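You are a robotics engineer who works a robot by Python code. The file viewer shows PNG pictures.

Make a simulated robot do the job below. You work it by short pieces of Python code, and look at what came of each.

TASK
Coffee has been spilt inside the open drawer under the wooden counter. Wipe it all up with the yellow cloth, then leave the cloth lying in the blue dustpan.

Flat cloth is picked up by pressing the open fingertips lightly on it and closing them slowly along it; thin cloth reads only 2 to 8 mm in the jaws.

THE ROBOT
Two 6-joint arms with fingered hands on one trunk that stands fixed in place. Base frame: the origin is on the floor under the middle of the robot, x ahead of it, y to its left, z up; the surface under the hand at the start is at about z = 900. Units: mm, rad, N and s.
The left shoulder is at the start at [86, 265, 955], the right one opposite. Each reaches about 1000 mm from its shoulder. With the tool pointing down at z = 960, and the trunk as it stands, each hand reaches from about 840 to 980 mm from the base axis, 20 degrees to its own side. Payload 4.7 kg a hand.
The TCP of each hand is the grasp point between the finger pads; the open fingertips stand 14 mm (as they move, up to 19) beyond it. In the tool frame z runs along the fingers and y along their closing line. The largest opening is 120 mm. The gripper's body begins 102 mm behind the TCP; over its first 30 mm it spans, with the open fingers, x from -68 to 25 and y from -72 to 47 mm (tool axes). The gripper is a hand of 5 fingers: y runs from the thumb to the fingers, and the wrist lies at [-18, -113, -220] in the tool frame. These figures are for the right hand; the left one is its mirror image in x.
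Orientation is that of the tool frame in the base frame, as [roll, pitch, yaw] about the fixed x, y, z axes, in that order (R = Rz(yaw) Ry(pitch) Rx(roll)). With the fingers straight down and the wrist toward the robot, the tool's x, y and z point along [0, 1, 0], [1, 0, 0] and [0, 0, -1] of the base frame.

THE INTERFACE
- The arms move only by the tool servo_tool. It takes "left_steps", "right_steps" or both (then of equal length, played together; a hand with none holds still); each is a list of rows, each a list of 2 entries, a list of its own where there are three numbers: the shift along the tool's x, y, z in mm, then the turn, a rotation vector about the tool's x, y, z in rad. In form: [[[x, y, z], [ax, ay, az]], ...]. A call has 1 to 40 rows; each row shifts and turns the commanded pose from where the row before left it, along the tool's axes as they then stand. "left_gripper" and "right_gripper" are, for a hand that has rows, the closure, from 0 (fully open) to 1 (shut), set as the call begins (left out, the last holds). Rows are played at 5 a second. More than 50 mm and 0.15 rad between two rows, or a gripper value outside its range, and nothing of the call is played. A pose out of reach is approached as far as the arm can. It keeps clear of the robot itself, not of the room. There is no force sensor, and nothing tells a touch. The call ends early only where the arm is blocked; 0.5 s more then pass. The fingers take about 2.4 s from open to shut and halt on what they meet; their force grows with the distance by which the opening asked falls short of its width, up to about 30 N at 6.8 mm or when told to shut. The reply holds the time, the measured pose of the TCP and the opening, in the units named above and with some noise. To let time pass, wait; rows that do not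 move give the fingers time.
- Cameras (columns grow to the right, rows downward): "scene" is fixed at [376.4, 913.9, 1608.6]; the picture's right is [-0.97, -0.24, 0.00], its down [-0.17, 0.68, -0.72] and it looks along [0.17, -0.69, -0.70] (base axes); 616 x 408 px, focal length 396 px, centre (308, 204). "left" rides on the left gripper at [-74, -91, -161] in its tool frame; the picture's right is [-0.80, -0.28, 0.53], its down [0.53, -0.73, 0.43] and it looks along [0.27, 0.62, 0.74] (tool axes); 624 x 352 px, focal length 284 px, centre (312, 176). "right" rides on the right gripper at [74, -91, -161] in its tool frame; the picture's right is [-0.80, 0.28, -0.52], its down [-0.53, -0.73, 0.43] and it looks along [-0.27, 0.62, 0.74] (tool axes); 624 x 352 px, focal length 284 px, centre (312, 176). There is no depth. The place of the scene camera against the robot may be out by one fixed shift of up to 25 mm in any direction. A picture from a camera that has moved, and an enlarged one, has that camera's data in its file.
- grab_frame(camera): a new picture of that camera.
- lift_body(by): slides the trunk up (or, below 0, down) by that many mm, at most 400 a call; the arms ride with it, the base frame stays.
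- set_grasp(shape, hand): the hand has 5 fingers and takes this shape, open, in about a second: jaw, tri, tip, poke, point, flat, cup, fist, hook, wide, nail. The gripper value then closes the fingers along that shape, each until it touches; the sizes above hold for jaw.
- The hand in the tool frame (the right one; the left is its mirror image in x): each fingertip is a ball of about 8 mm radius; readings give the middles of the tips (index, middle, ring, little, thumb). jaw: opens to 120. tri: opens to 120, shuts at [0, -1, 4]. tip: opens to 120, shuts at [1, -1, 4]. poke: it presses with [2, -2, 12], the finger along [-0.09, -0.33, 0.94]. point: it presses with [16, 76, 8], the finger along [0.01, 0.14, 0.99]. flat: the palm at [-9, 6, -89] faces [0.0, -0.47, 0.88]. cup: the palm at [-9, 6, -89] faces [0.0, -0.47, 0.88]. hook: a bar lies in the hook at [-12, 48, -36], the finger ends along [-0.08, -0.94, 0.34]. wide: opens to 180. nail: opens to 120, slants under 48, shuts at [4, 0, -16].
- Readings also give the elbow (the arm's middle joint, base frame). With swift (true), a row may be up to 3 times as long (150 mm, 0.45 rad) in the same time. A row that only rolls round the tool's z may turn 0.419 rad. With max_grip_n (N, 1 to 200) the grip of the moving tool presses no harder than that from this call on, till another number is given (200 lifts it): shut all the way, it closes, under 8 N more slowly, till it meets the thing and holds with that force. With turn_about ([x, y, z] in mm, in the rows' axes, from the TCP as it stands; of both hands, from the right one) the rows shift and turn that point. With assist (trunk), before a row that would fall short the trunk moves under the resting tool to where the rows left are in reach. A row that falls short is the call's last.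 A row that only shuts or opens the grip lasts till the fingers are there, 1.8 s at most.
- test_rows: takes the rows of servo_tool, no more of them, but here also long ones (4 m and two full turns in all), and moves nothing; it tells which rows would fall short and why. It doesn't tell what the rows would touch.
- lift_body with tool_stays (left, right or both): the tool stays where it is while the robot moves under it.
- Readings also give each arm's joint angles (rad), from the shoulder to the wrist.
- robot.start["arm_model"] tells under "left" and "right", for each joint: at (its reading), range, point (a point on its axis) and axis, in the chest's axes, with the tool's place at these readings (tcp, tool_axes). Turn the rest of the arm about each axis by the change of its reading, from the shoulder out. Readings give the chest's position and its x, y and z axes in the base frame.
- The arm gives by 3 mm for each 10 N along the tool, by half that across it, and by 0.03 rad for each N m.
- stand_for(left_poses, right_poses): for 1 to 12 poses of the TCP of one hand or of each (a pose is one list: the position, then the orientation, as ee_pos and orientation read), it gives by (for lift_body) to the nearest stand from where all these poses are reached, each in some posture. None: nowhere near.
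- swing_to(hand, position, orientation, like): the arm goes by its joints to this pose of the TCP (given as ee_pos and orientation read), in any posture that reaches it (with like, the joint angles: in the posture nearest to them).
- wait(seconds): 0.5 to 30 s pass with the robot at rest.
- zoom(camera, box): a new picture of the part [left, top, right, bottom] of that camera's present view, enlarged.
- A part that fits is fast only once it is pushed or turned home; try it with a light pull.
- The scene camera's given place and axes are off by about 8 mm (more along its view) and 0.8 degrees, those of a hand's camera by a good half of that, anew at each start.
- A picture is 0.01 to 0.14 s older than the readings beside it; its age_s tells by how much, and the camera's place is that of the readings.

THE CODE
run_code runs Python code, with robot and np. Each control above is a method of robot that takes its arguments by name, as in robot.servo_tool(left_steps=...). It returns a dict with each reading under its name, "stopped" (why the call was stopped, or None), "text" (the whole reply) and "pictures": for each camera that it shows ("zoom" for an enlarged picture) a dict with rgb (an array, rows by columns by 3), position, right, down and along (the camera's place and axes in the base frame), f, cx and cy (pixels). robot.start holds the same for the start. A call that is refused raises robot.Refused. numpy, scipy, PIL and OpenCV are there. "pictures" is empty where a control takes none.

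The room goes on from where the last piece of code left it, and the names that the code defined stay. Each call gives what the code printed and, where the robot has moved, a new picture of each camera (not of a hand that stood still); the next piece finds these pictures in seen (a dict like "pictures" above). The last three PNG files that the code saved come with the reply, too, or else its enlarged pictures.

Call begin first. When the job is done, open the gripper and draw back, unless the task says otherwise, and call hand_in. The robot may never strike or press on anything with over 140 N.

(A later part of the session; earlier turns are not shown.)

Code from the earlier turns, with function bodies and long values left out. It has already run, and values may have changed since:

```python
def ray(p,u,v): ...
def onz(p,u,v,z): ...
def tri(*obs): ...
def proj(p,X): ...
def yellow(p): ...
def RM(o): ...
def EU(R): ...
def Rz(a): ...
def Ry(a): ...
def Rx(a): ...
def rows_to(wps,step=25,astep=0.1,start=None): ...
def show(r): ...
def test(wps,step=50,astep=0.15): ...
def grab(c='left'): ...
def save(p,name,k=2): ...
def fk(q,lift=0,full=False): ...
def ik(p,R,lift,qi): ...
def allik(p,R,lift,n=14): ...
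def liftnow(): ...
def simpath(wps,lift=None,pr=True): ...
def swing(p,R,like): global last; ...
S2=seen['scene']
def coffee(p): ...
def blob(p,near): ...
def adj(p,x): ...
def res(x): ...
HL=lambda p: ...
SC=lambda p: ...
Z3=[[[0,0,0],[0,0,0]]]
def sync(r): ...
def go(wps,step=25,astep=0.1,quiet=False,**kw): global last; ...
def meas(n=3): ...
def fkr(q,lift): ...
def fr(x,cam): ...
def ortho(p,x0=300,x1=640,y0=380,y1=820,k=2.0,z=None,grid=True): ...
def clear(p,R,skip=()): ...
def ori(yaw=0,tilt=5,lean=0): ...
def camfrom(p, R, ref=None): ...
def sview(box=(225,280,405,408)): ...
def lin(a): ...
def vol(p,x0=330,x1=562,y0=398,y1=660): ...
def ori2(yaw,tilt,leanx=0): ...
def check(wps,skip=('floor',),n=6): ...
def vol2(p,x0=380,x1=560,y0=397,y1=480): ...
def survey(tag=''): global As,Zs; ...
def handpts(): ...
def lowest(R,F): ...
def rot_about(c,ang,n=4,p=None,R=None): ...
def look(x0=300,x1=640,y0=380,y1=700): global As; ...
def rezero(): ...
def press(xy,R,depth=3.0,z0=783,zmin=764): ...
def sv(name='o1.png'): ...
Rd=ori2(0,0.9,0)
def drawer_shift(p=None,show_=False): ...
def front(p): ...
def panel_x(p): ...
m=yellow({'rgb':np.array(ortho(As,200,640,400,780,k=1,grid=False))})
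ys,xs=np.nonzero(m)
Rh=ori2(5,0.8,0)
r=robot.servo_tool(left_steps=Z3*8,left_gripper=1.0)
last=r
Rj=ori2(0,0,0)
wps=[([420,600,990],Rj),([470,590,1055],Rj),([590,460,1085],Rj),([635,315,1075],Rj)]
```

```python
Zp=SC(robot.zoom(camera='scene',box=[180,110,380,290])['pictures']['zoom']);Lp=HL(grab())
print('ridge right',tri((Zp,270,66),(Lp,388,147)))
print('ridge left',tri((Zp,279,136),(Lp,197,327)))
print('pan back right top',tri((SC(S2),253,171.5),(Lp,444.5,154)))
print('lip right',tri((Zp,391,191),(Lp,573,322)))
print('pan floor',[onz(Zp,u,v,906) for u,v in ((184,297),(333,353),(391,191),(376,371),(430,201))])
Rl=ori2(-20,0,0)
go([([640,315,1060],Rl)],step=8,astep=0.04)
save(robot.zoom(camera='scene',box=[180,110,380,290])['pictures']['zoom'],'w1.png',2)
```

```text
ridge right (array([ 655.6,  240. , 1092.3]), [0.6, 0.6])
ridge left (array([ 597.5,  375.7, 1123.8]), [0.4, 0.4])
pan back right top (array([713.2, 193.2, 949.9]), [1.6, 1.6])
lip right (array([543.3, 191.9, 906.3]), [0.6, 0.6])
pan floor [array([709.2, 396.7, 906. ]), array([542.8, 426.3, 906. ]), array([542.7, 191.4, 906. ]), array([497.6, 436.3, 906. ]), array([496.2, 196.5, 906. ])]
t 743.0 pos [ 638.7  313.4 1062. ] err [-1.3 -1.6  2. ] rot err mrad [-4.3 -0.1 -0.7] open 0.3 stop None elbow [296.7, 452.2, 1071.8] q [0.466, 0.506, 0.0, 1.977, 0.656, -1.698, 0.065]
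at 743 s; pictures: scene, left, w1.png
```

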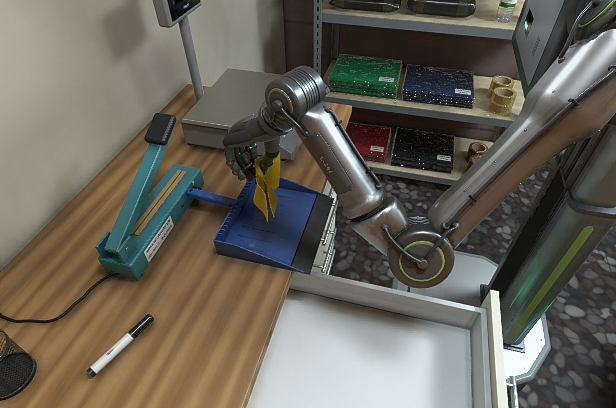

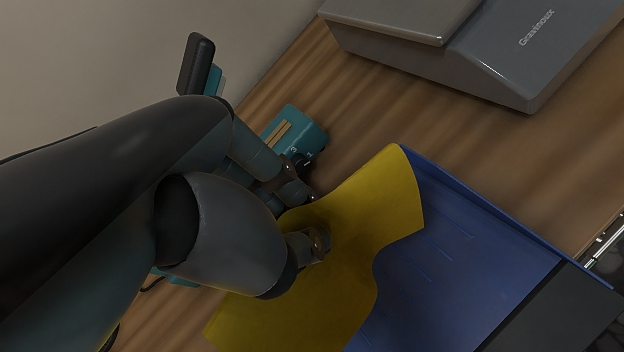

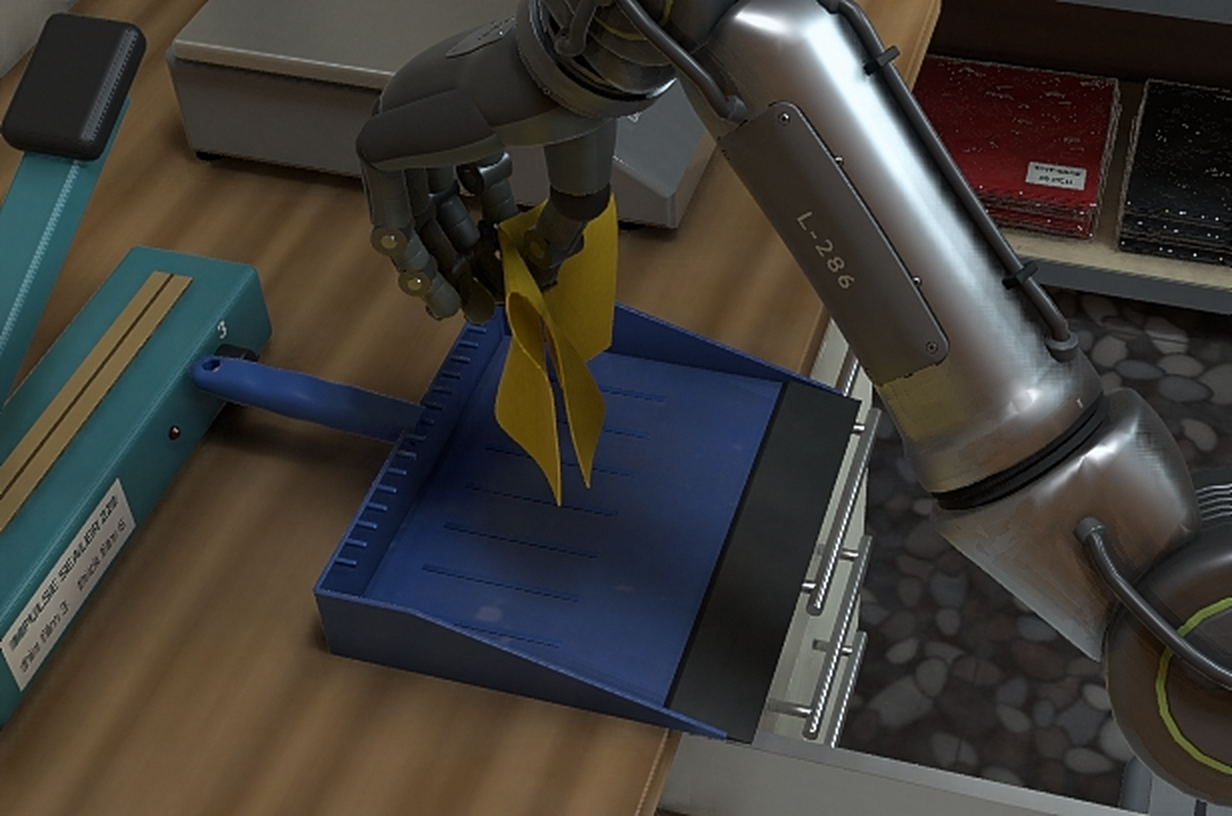

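```python
rezero()
go([([676,310,1040],Rl),([678,310,1003],Rl)],step=6)
save(robot.zoom(camera='scene',box=[180,110,380,290])['pictures']['zoom'],'w0.png',1)
go([([655,310,978],Rl),([628,310,955],Rl),([600,310,940],Rl)],step=3.5)
save(robot.zoom(camera='scene',box=[180,110,380,290])['pictures']['zoom'],'w1.png',2)
```

```text
rezero [-1.3 -1.6  2. ]
t 747.3 pos [ 679.3  308.6 1003.8] err [ 1.3 -1.4  0.8] rot err mrad [-4.3 -0.1 -0.7] open 0.4 stop None elbow [297.5, 420.5, 1060.0] q [0.463, 0.419, 0.0, 1.787, 0.565, -1.553, -0.068]
t 754.0 pos [599.8 310.7 939.6] err [-0.2  0.7 -0.4] rot err mrad [-5.  -2.  -0.7] open 0.4 stop None elbow [209.8, 420.4, 1014.3] q [0.239, 0.382, 0.0, 1.937, 0.525, -1.487, -0.096]
at 754 s; pictures: scene, left, w0.png, w1.png
```

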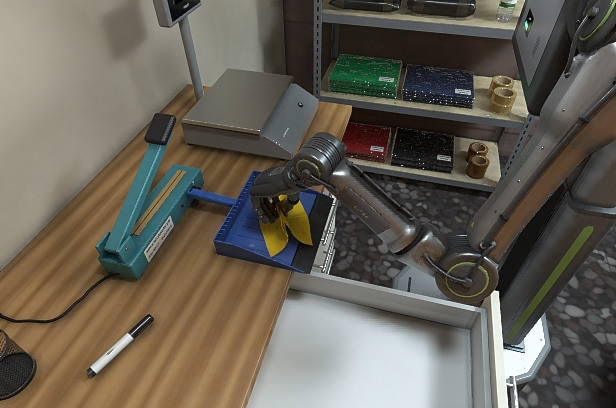

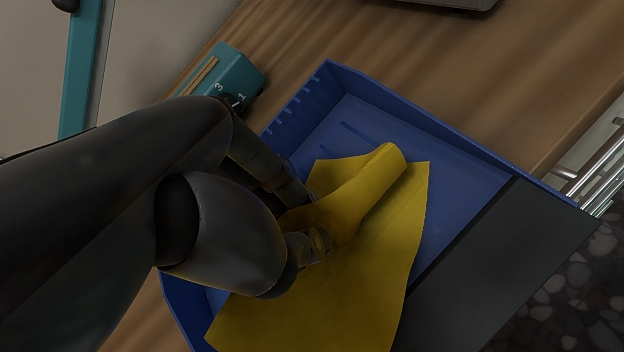

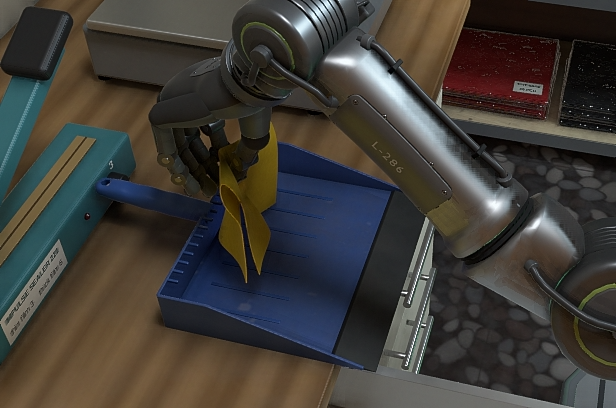

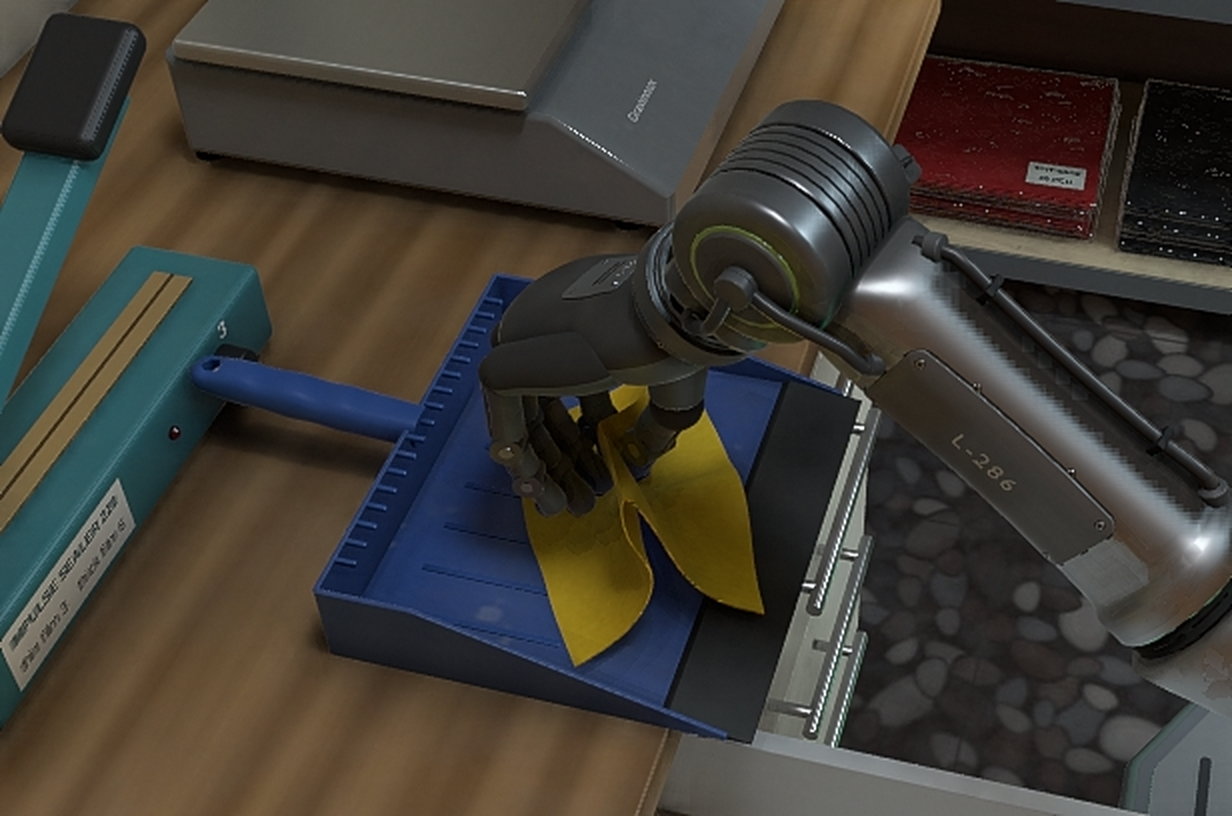

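```python
Rm=ori2(-45,0,0)
wps=[([635,312,942],Rm)];simpath(wps)
go(wps,step=3,astep=0.03)
Zp=SC(robot.zoom(camera='scene',box=[180,130,380,290])['pictures']['zoom']);save(Zp,'w1.png',2)
ortho(HL(grab()),x0=470,x1=760,y0=150,y1=470,k=2.5,z=907).save('o2.png')
```

```text
[609. 310. 940.] e 0.0 q [0.27, 0.4, 0.0, 1.86, 0.61, -1.47, -0.21] elbow [ 223.  426. 1021.] wrist [ 515.  377. 1161.]
[618. 311. 941.] e 0.0 q [0.31, 0.42, 0.0, 1.81, 0.7, -1.46, -0.32] elbow [ 235.  433. 1030.] wrist [ 531.  387. 1161.]
[626. 312. 942.] e 0.0 q [0.34, 0.44, 0.0, 1.74, 0.78, -1.46, -0.43] elbow [ 249.  438. 1038.] wrist [ 549.  396. 1162.]
[635. 312. 942.] e 0.0 q [0.37, 0.45, 0.0, 1.67, 0.85, -1.48, -0.55] elbow [ 263.  441. 1047.] wrist [ 567.  405. 1162.]
t 757.3 pos [635.4 312.  943. ] err [0.4 0.  1. ] rot err mrad [-6.1  3.8  0.6] open 0.3 stop None elbow [258.9, 443.3, 1044.5] q [0.368, 0.457, 0.0, 1.696, 0.86, -1.484, -0.536]
at 757 s; pictures: scene, left, w1.png, o2.png
```

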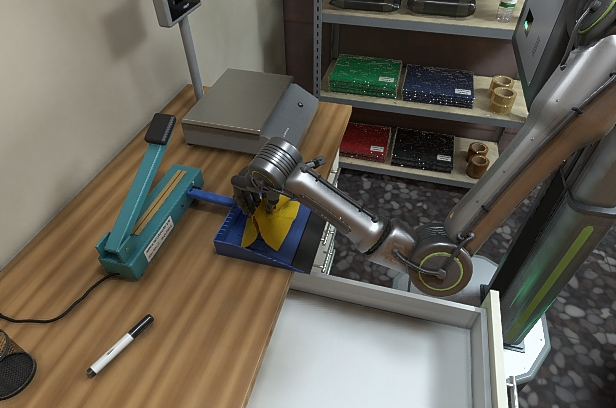

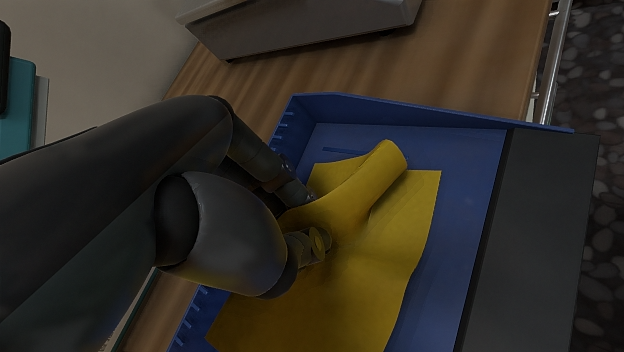

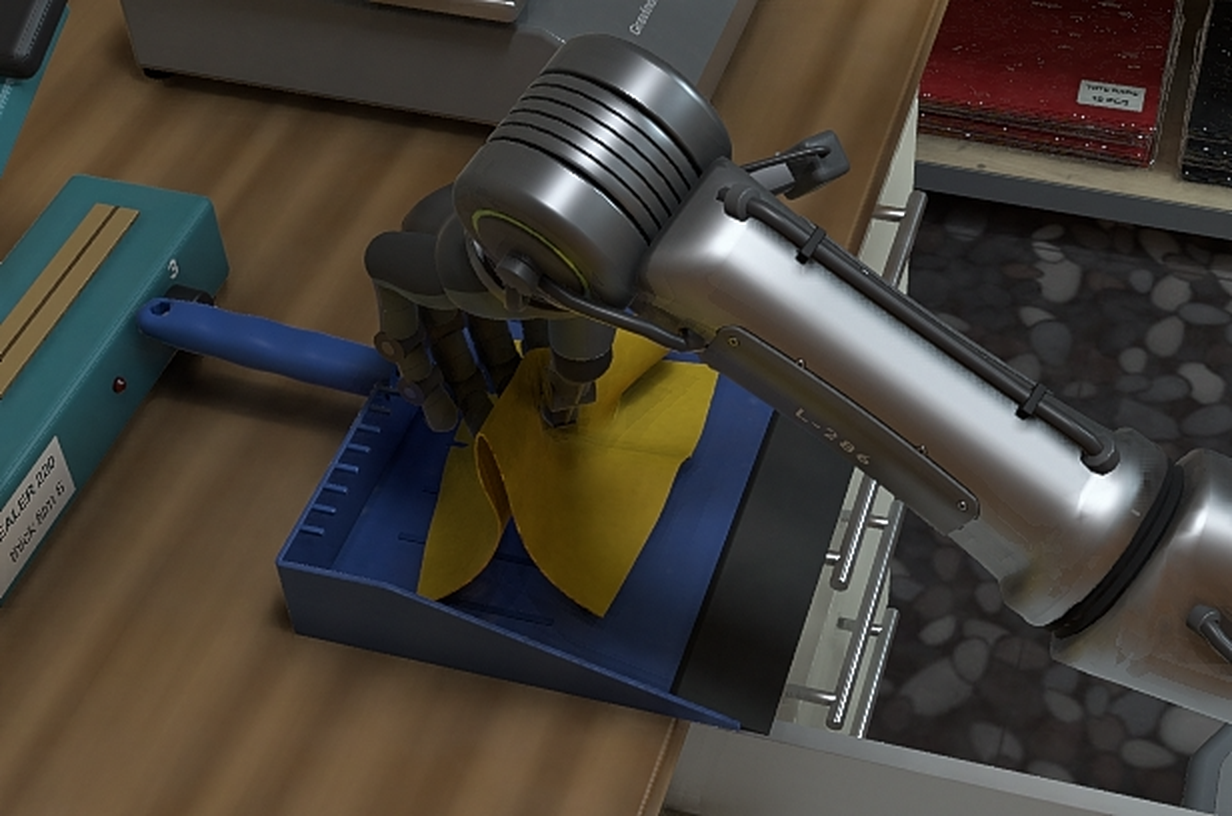

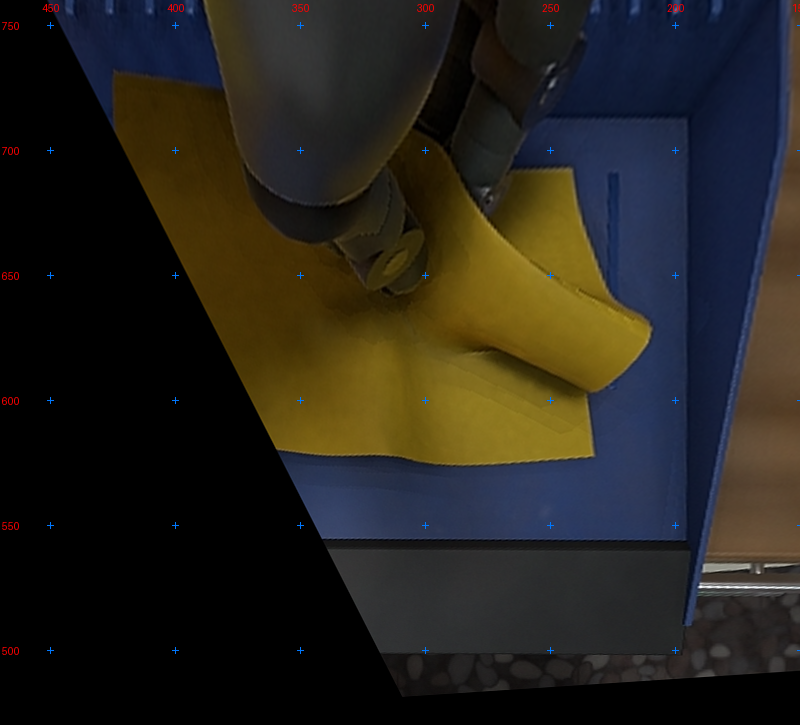

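```python
go([([628,310,940],Rm)],step=2)
r=robot.servo_tool(left_steps=Z3*8,left_gripper=0.58);last=r;print(r['left_opening'])
robot.wait(seconds=1)
go([([628,310,1030],Rm)],step=6)
go([([590,360,1090],ori2(-20,0,0))],step=12,astep=0.06,left_gripper=0.0)
robot.wait(seconds=2)
save(robot.zoom(camera='scene',box=[190,150,360,290])['pictures']['zoom'],'w1.png',2)
```

```text
t 758.4 pos [627.1 310.3 940.7] err [-0.9  0.3  0.7] rot err mrad [-5.4  3.1  0.6] open 0.3 stop None elbow [253.4, 444.1, 1043.1] q [0.353, 0.454, 0.0, 1.717, 0.855, -1.484, -0.531]
49.6
t 765.3 pos [ 629.2  310.7 1030.3] err [1.2 0.7 0.3] rot err mrad [-9.6  4.6 -5.4] open 49.6 stop None elbow [288.6, 474.1, 1079.3] q [0.447, 0.545, 0.0, 1.834, 0.949, -1.616, -0.374]
t 767.4 pos [ 590.6  360.  1090.3] err [0.6 0.  0.3] rot err mrad [-11.1  -4.   -7.7] open 115.0 stop None elbow [254.6, 536.7, 1111.6] q [0.389, 0.73, 0.0, 2.1, 0.866, -1.644, 0.185]
at 769 s; pictures: scene, left, w1.png
```

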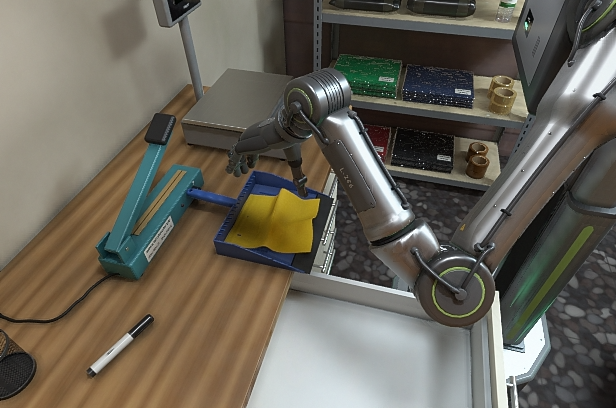

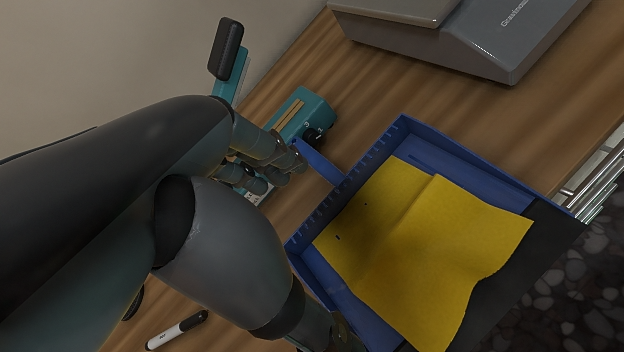

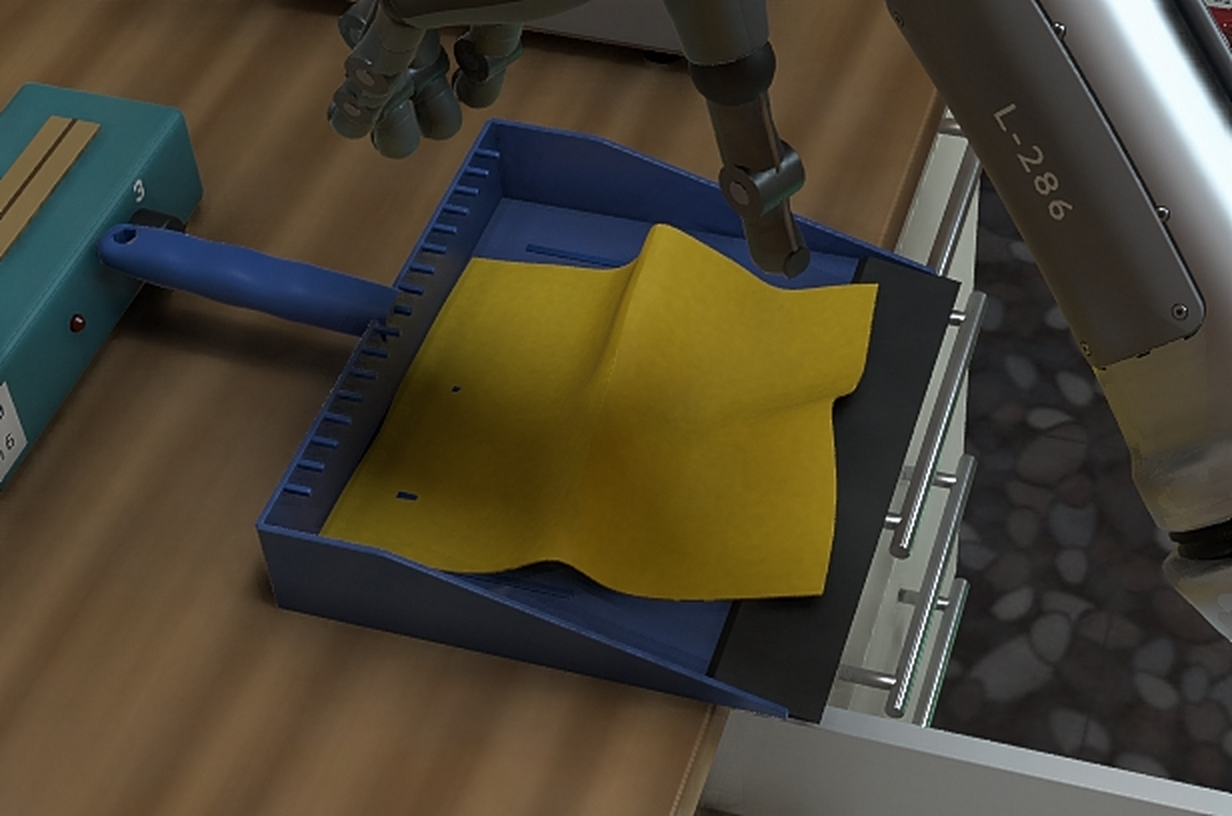

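```python
P0=HL(grab());robot.wait(seconds=10);P1=HL(grab())
for P in (P0,P1):
    m=yellow({'rgb':np.clip(np.array(ortho(P,470,760,150,470,k=1,z=906,grid=False)).astype(float)*1.6,0,255)});ys,xs=np.nonzero(m);print('cloth x',760-ys.max(),760-ys.min(),'y',470-xs.max(),470-xs.min(),m.sum())
Zd=SC(robot.zoom(camera='scene',box=[240,270,440,408])['pictures']['zoom'])
wps=[([520,560,1060],ori2(-10,0,0)),([420,640,960],ori2(-10,3,0)),([350,660,890],ori2(-10,5,0))];check(wps);test(wps)
go(wps,step=15,astep=0.06,left_gripper=0.9)
B1=HL(grab())
go([([285,730,895],ori2(45,5,0))],step=12,astep=0.06);B2=HL(grab());B3=SC(robot.zoom(camera='scene',box=[240,270,500,408])['pictures']['zoom'])
ortho(B1,x0=200,x1=640,y0=380,y1=830,k=2.2).save('o1.png');ortho(B2,x0=120,x1=640,y0=480,y1=830,k=2.2).save('o2.png');ortho(B3,x0=110,x1=580,y0=380,y1=700,k=2.2).save('o3.png')
print('panel',panel_x(SC(grab('scene'))))
```

```text
cloth x 512 712 y 216 405 18708
cloth x 512 712 y 216 405 18447
clearance {}
every row is in reach
left fingertips at the last pose, as now bent (base frame): [[417.0, 643.0, 890.0], [421.0, 662.0, 889.0], [425.0, 682.0, 894.0], [425.0, 700.0, 915.0], [284.0, 674.0, 880.0]]
t 786.5 pos [352.2 662.3 887.6] err [ 2.2  2.3 -2.4] rot err mrad [-10.    6.6  -8.3] open 12.6 stop None elbow [-54.1, 659.8, 1266.2] q [-0.571, 1.216, 0.0, 1.702, 1.625, -0.387, -0.565]
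t 790.1 pos [287.  731.8 892.5] err [ 2.   1.8 -2.5] rot err mrad [-8.3 -1.6 -6.2] open 12.6 stop None elbow [-93.4, 653.4, 1296.1] q [-0.731, 1.232, 0.0, 1.904, 0.178, -0.719, 1.539]
panel 103.33333333333333
at 790 s; pictures: scene, left, o1.png, o2.png, o3.png
```

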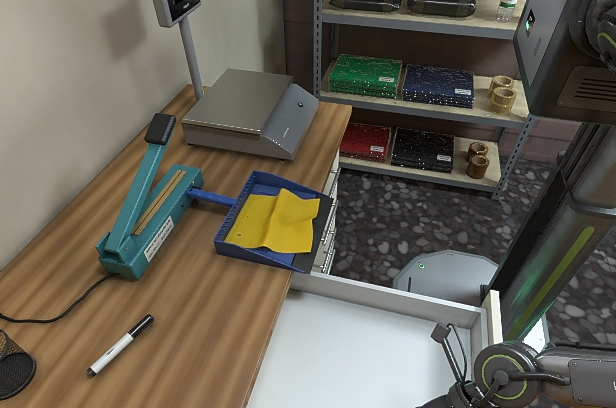

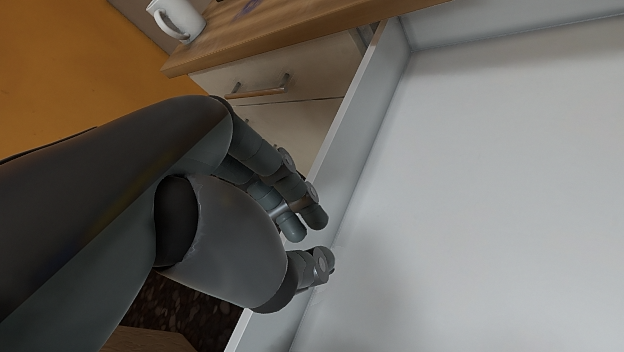

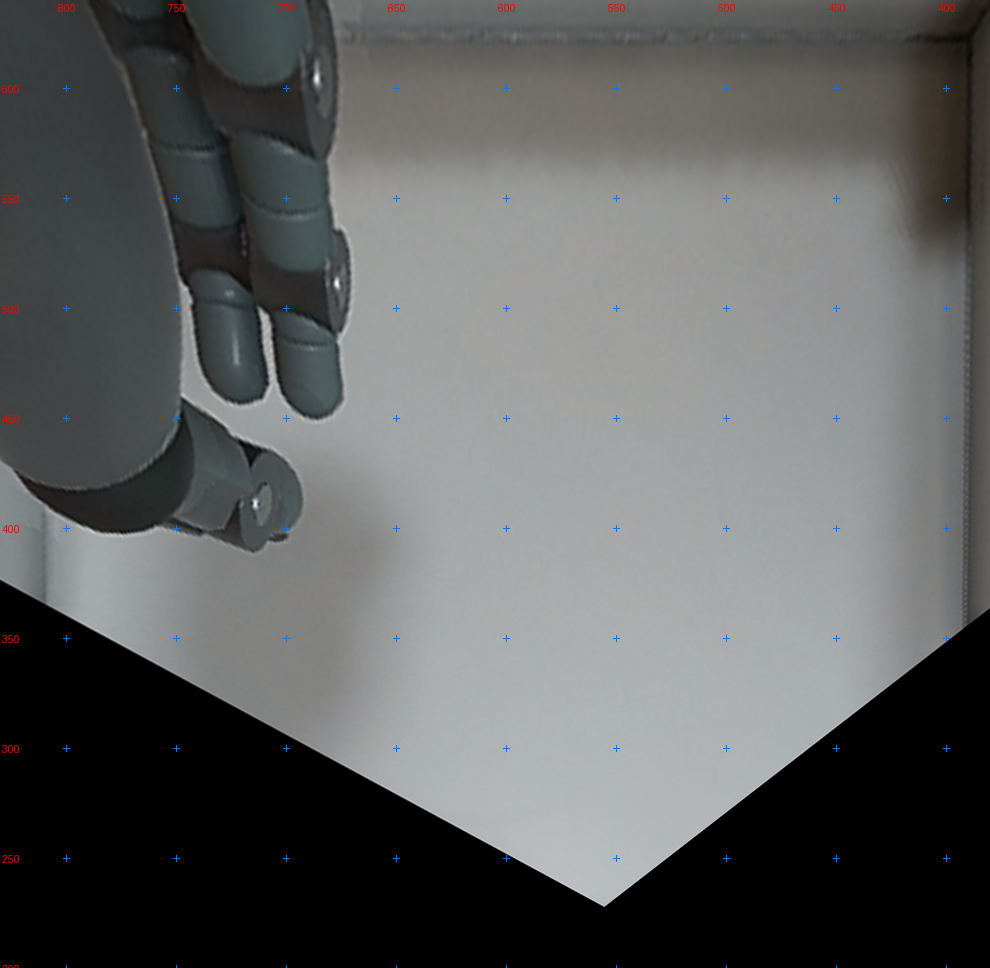

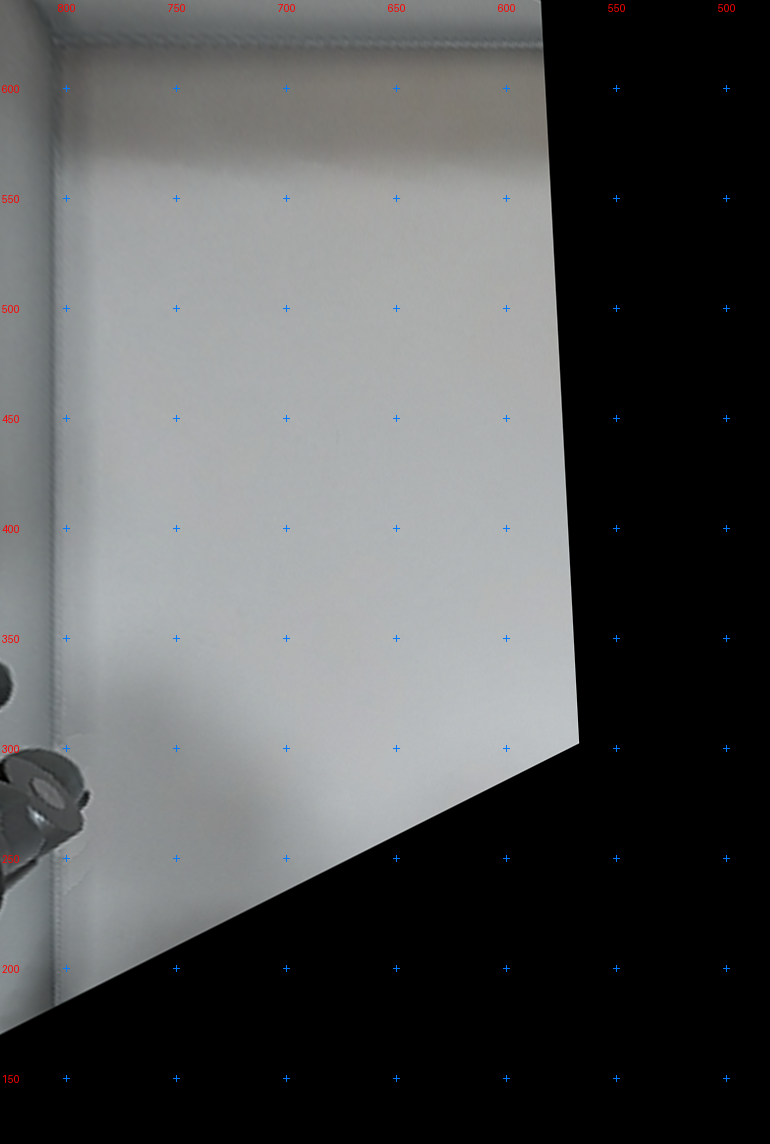

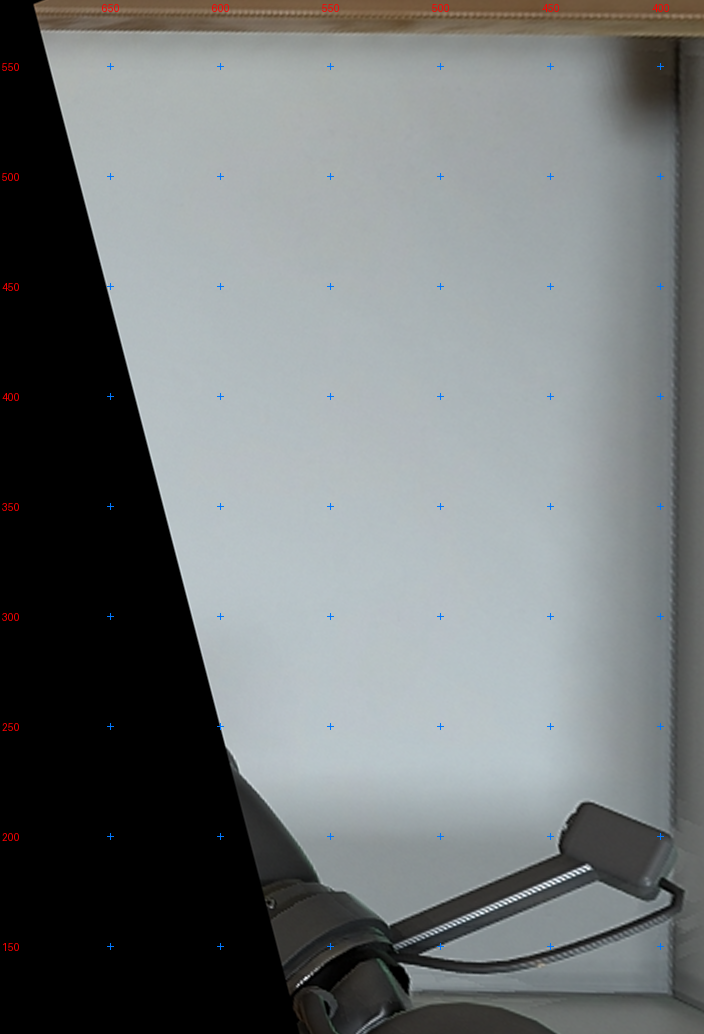

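```python
wps=[([340,680,900],ori2(0,3,0)),([300,730,930],ori2(-80,0,0))];check(wps);test(wps)
go(wps,step=12,astep=0.08)
B4=HL(grab());ortho(B4,x0=100,x1=460,y0=380,y1=830,k=2.2).save('o1.png')
wps=[([400,640,980],ori2(-35,0,0)),([480,580,1100],ori2(-10,0,0))];test(wps)
go(wps,step=15,astep=0.08,left_gripper=0.0)
robot.wait(seconds=2)
Sf=grab('scene')
save(np.hstack([S2['rgb'],Sf['rgb']]),'cmp.png',1)
save(robot.zoom(camera='scene',box=[190,150,360,290])['pictures']['zoom'],'w1.png',1)
print(last['left_opening'])
```

```text
clearance {}
every row is in reach
left fingertips at the last pose, as now bent (base frame): [[298.0, 717.0, 923.0], [317.0, 720.0, 923.0], [337.0, 722.0, 928.0], [355.0, 722.0, 942.0], [300.0, 747.0, 925.0]]
t 796.1 pos [301.3 731.3 927.3] err [ 1.3  1.3 -2.7] rot err mrad [-13.6   4.7  -2.5] open 12.6 stop None elbow [39.0, 674.7, 1258.2] q [-0.23, 1.262, 0.0, 1.157, 2.002, -1.499, -2.011]
every row is in reach
left fingertips at the last pose, as now bent (base frame): [[495.0, 572.0, 1093.0], [498.0, 592.0, 1093.0], [503.0, 612.0, 1098.0], [509.0, 628.0, 1112.0], [466.0, 585.0, 1095.0]]
t 801.4 pos [ 483.   581.2 1096.2] err [ 3.   1.2 -3.8] rot err mrad [-9.2  5.3 -7.3] open 114.6 stop None elbow [66.0, 695.4, 1412.1] q [-0.291, 1.641, 0.0, 1.99, 1.372, -0.653, 0.264]
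114.6
at 803 s; pictures: scene, left, o1.png, cmp.png, w1.png
```

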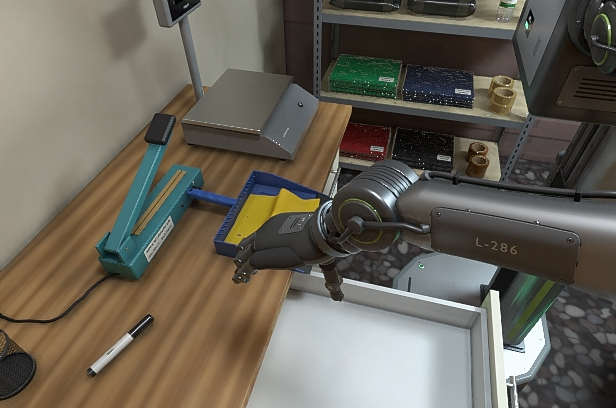

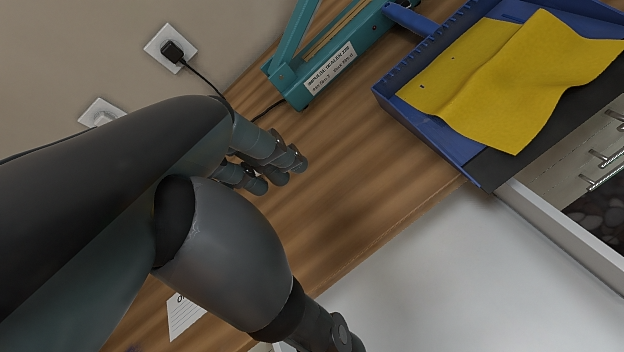

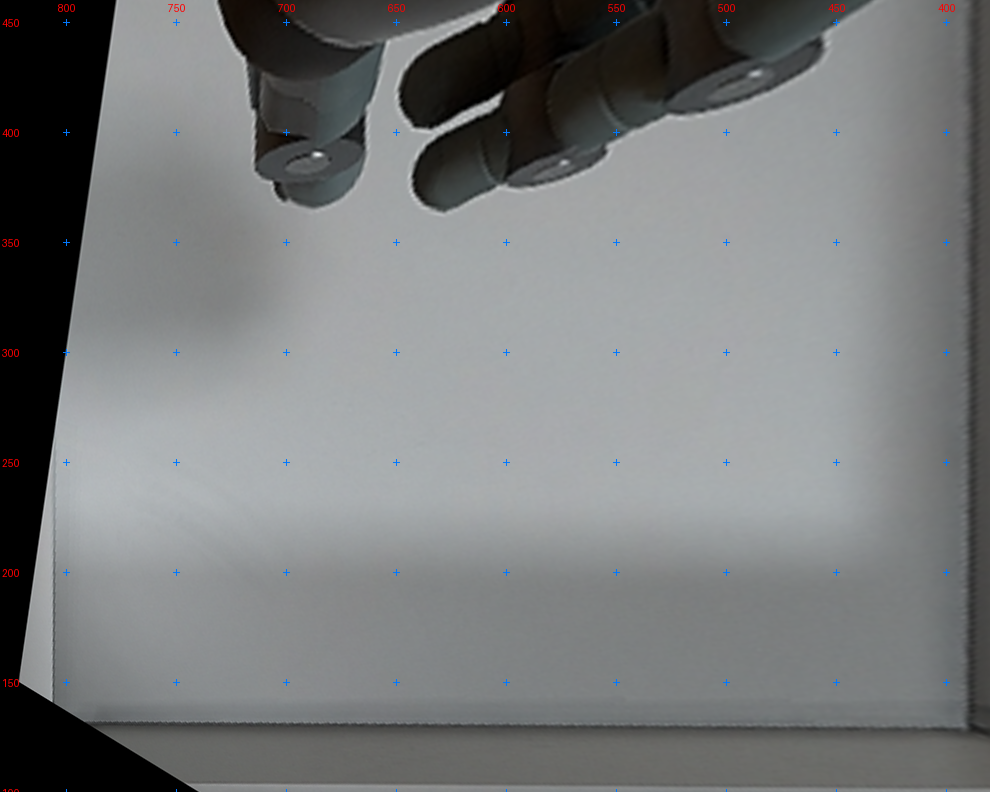

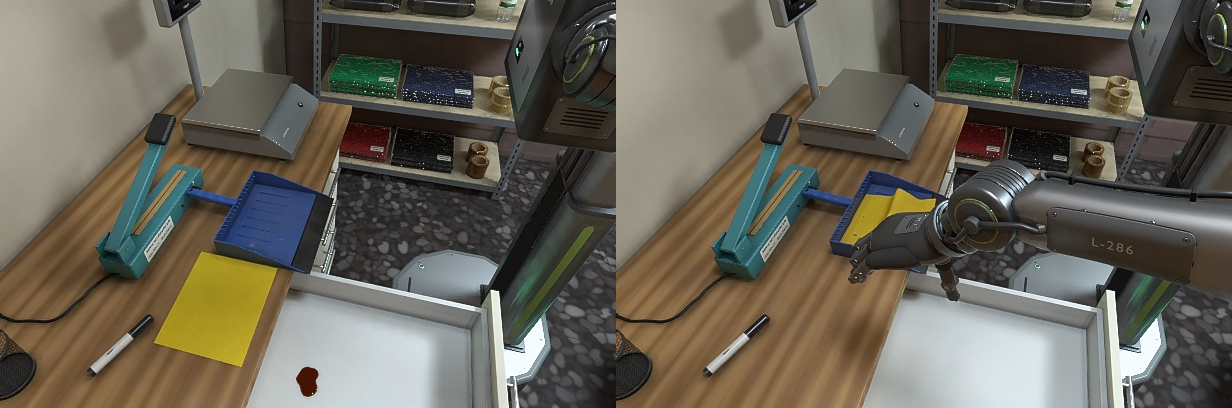

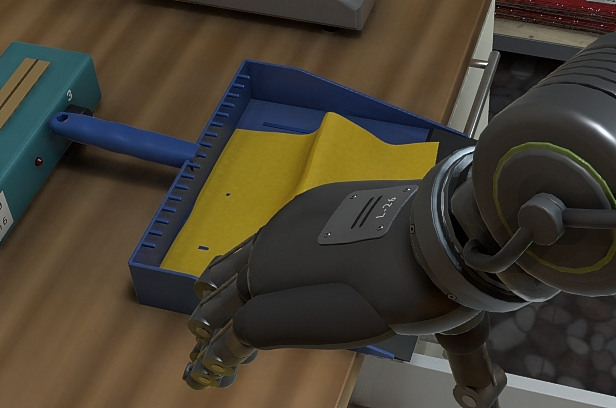

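Request:
hand_in()

```text
Handed in.
```

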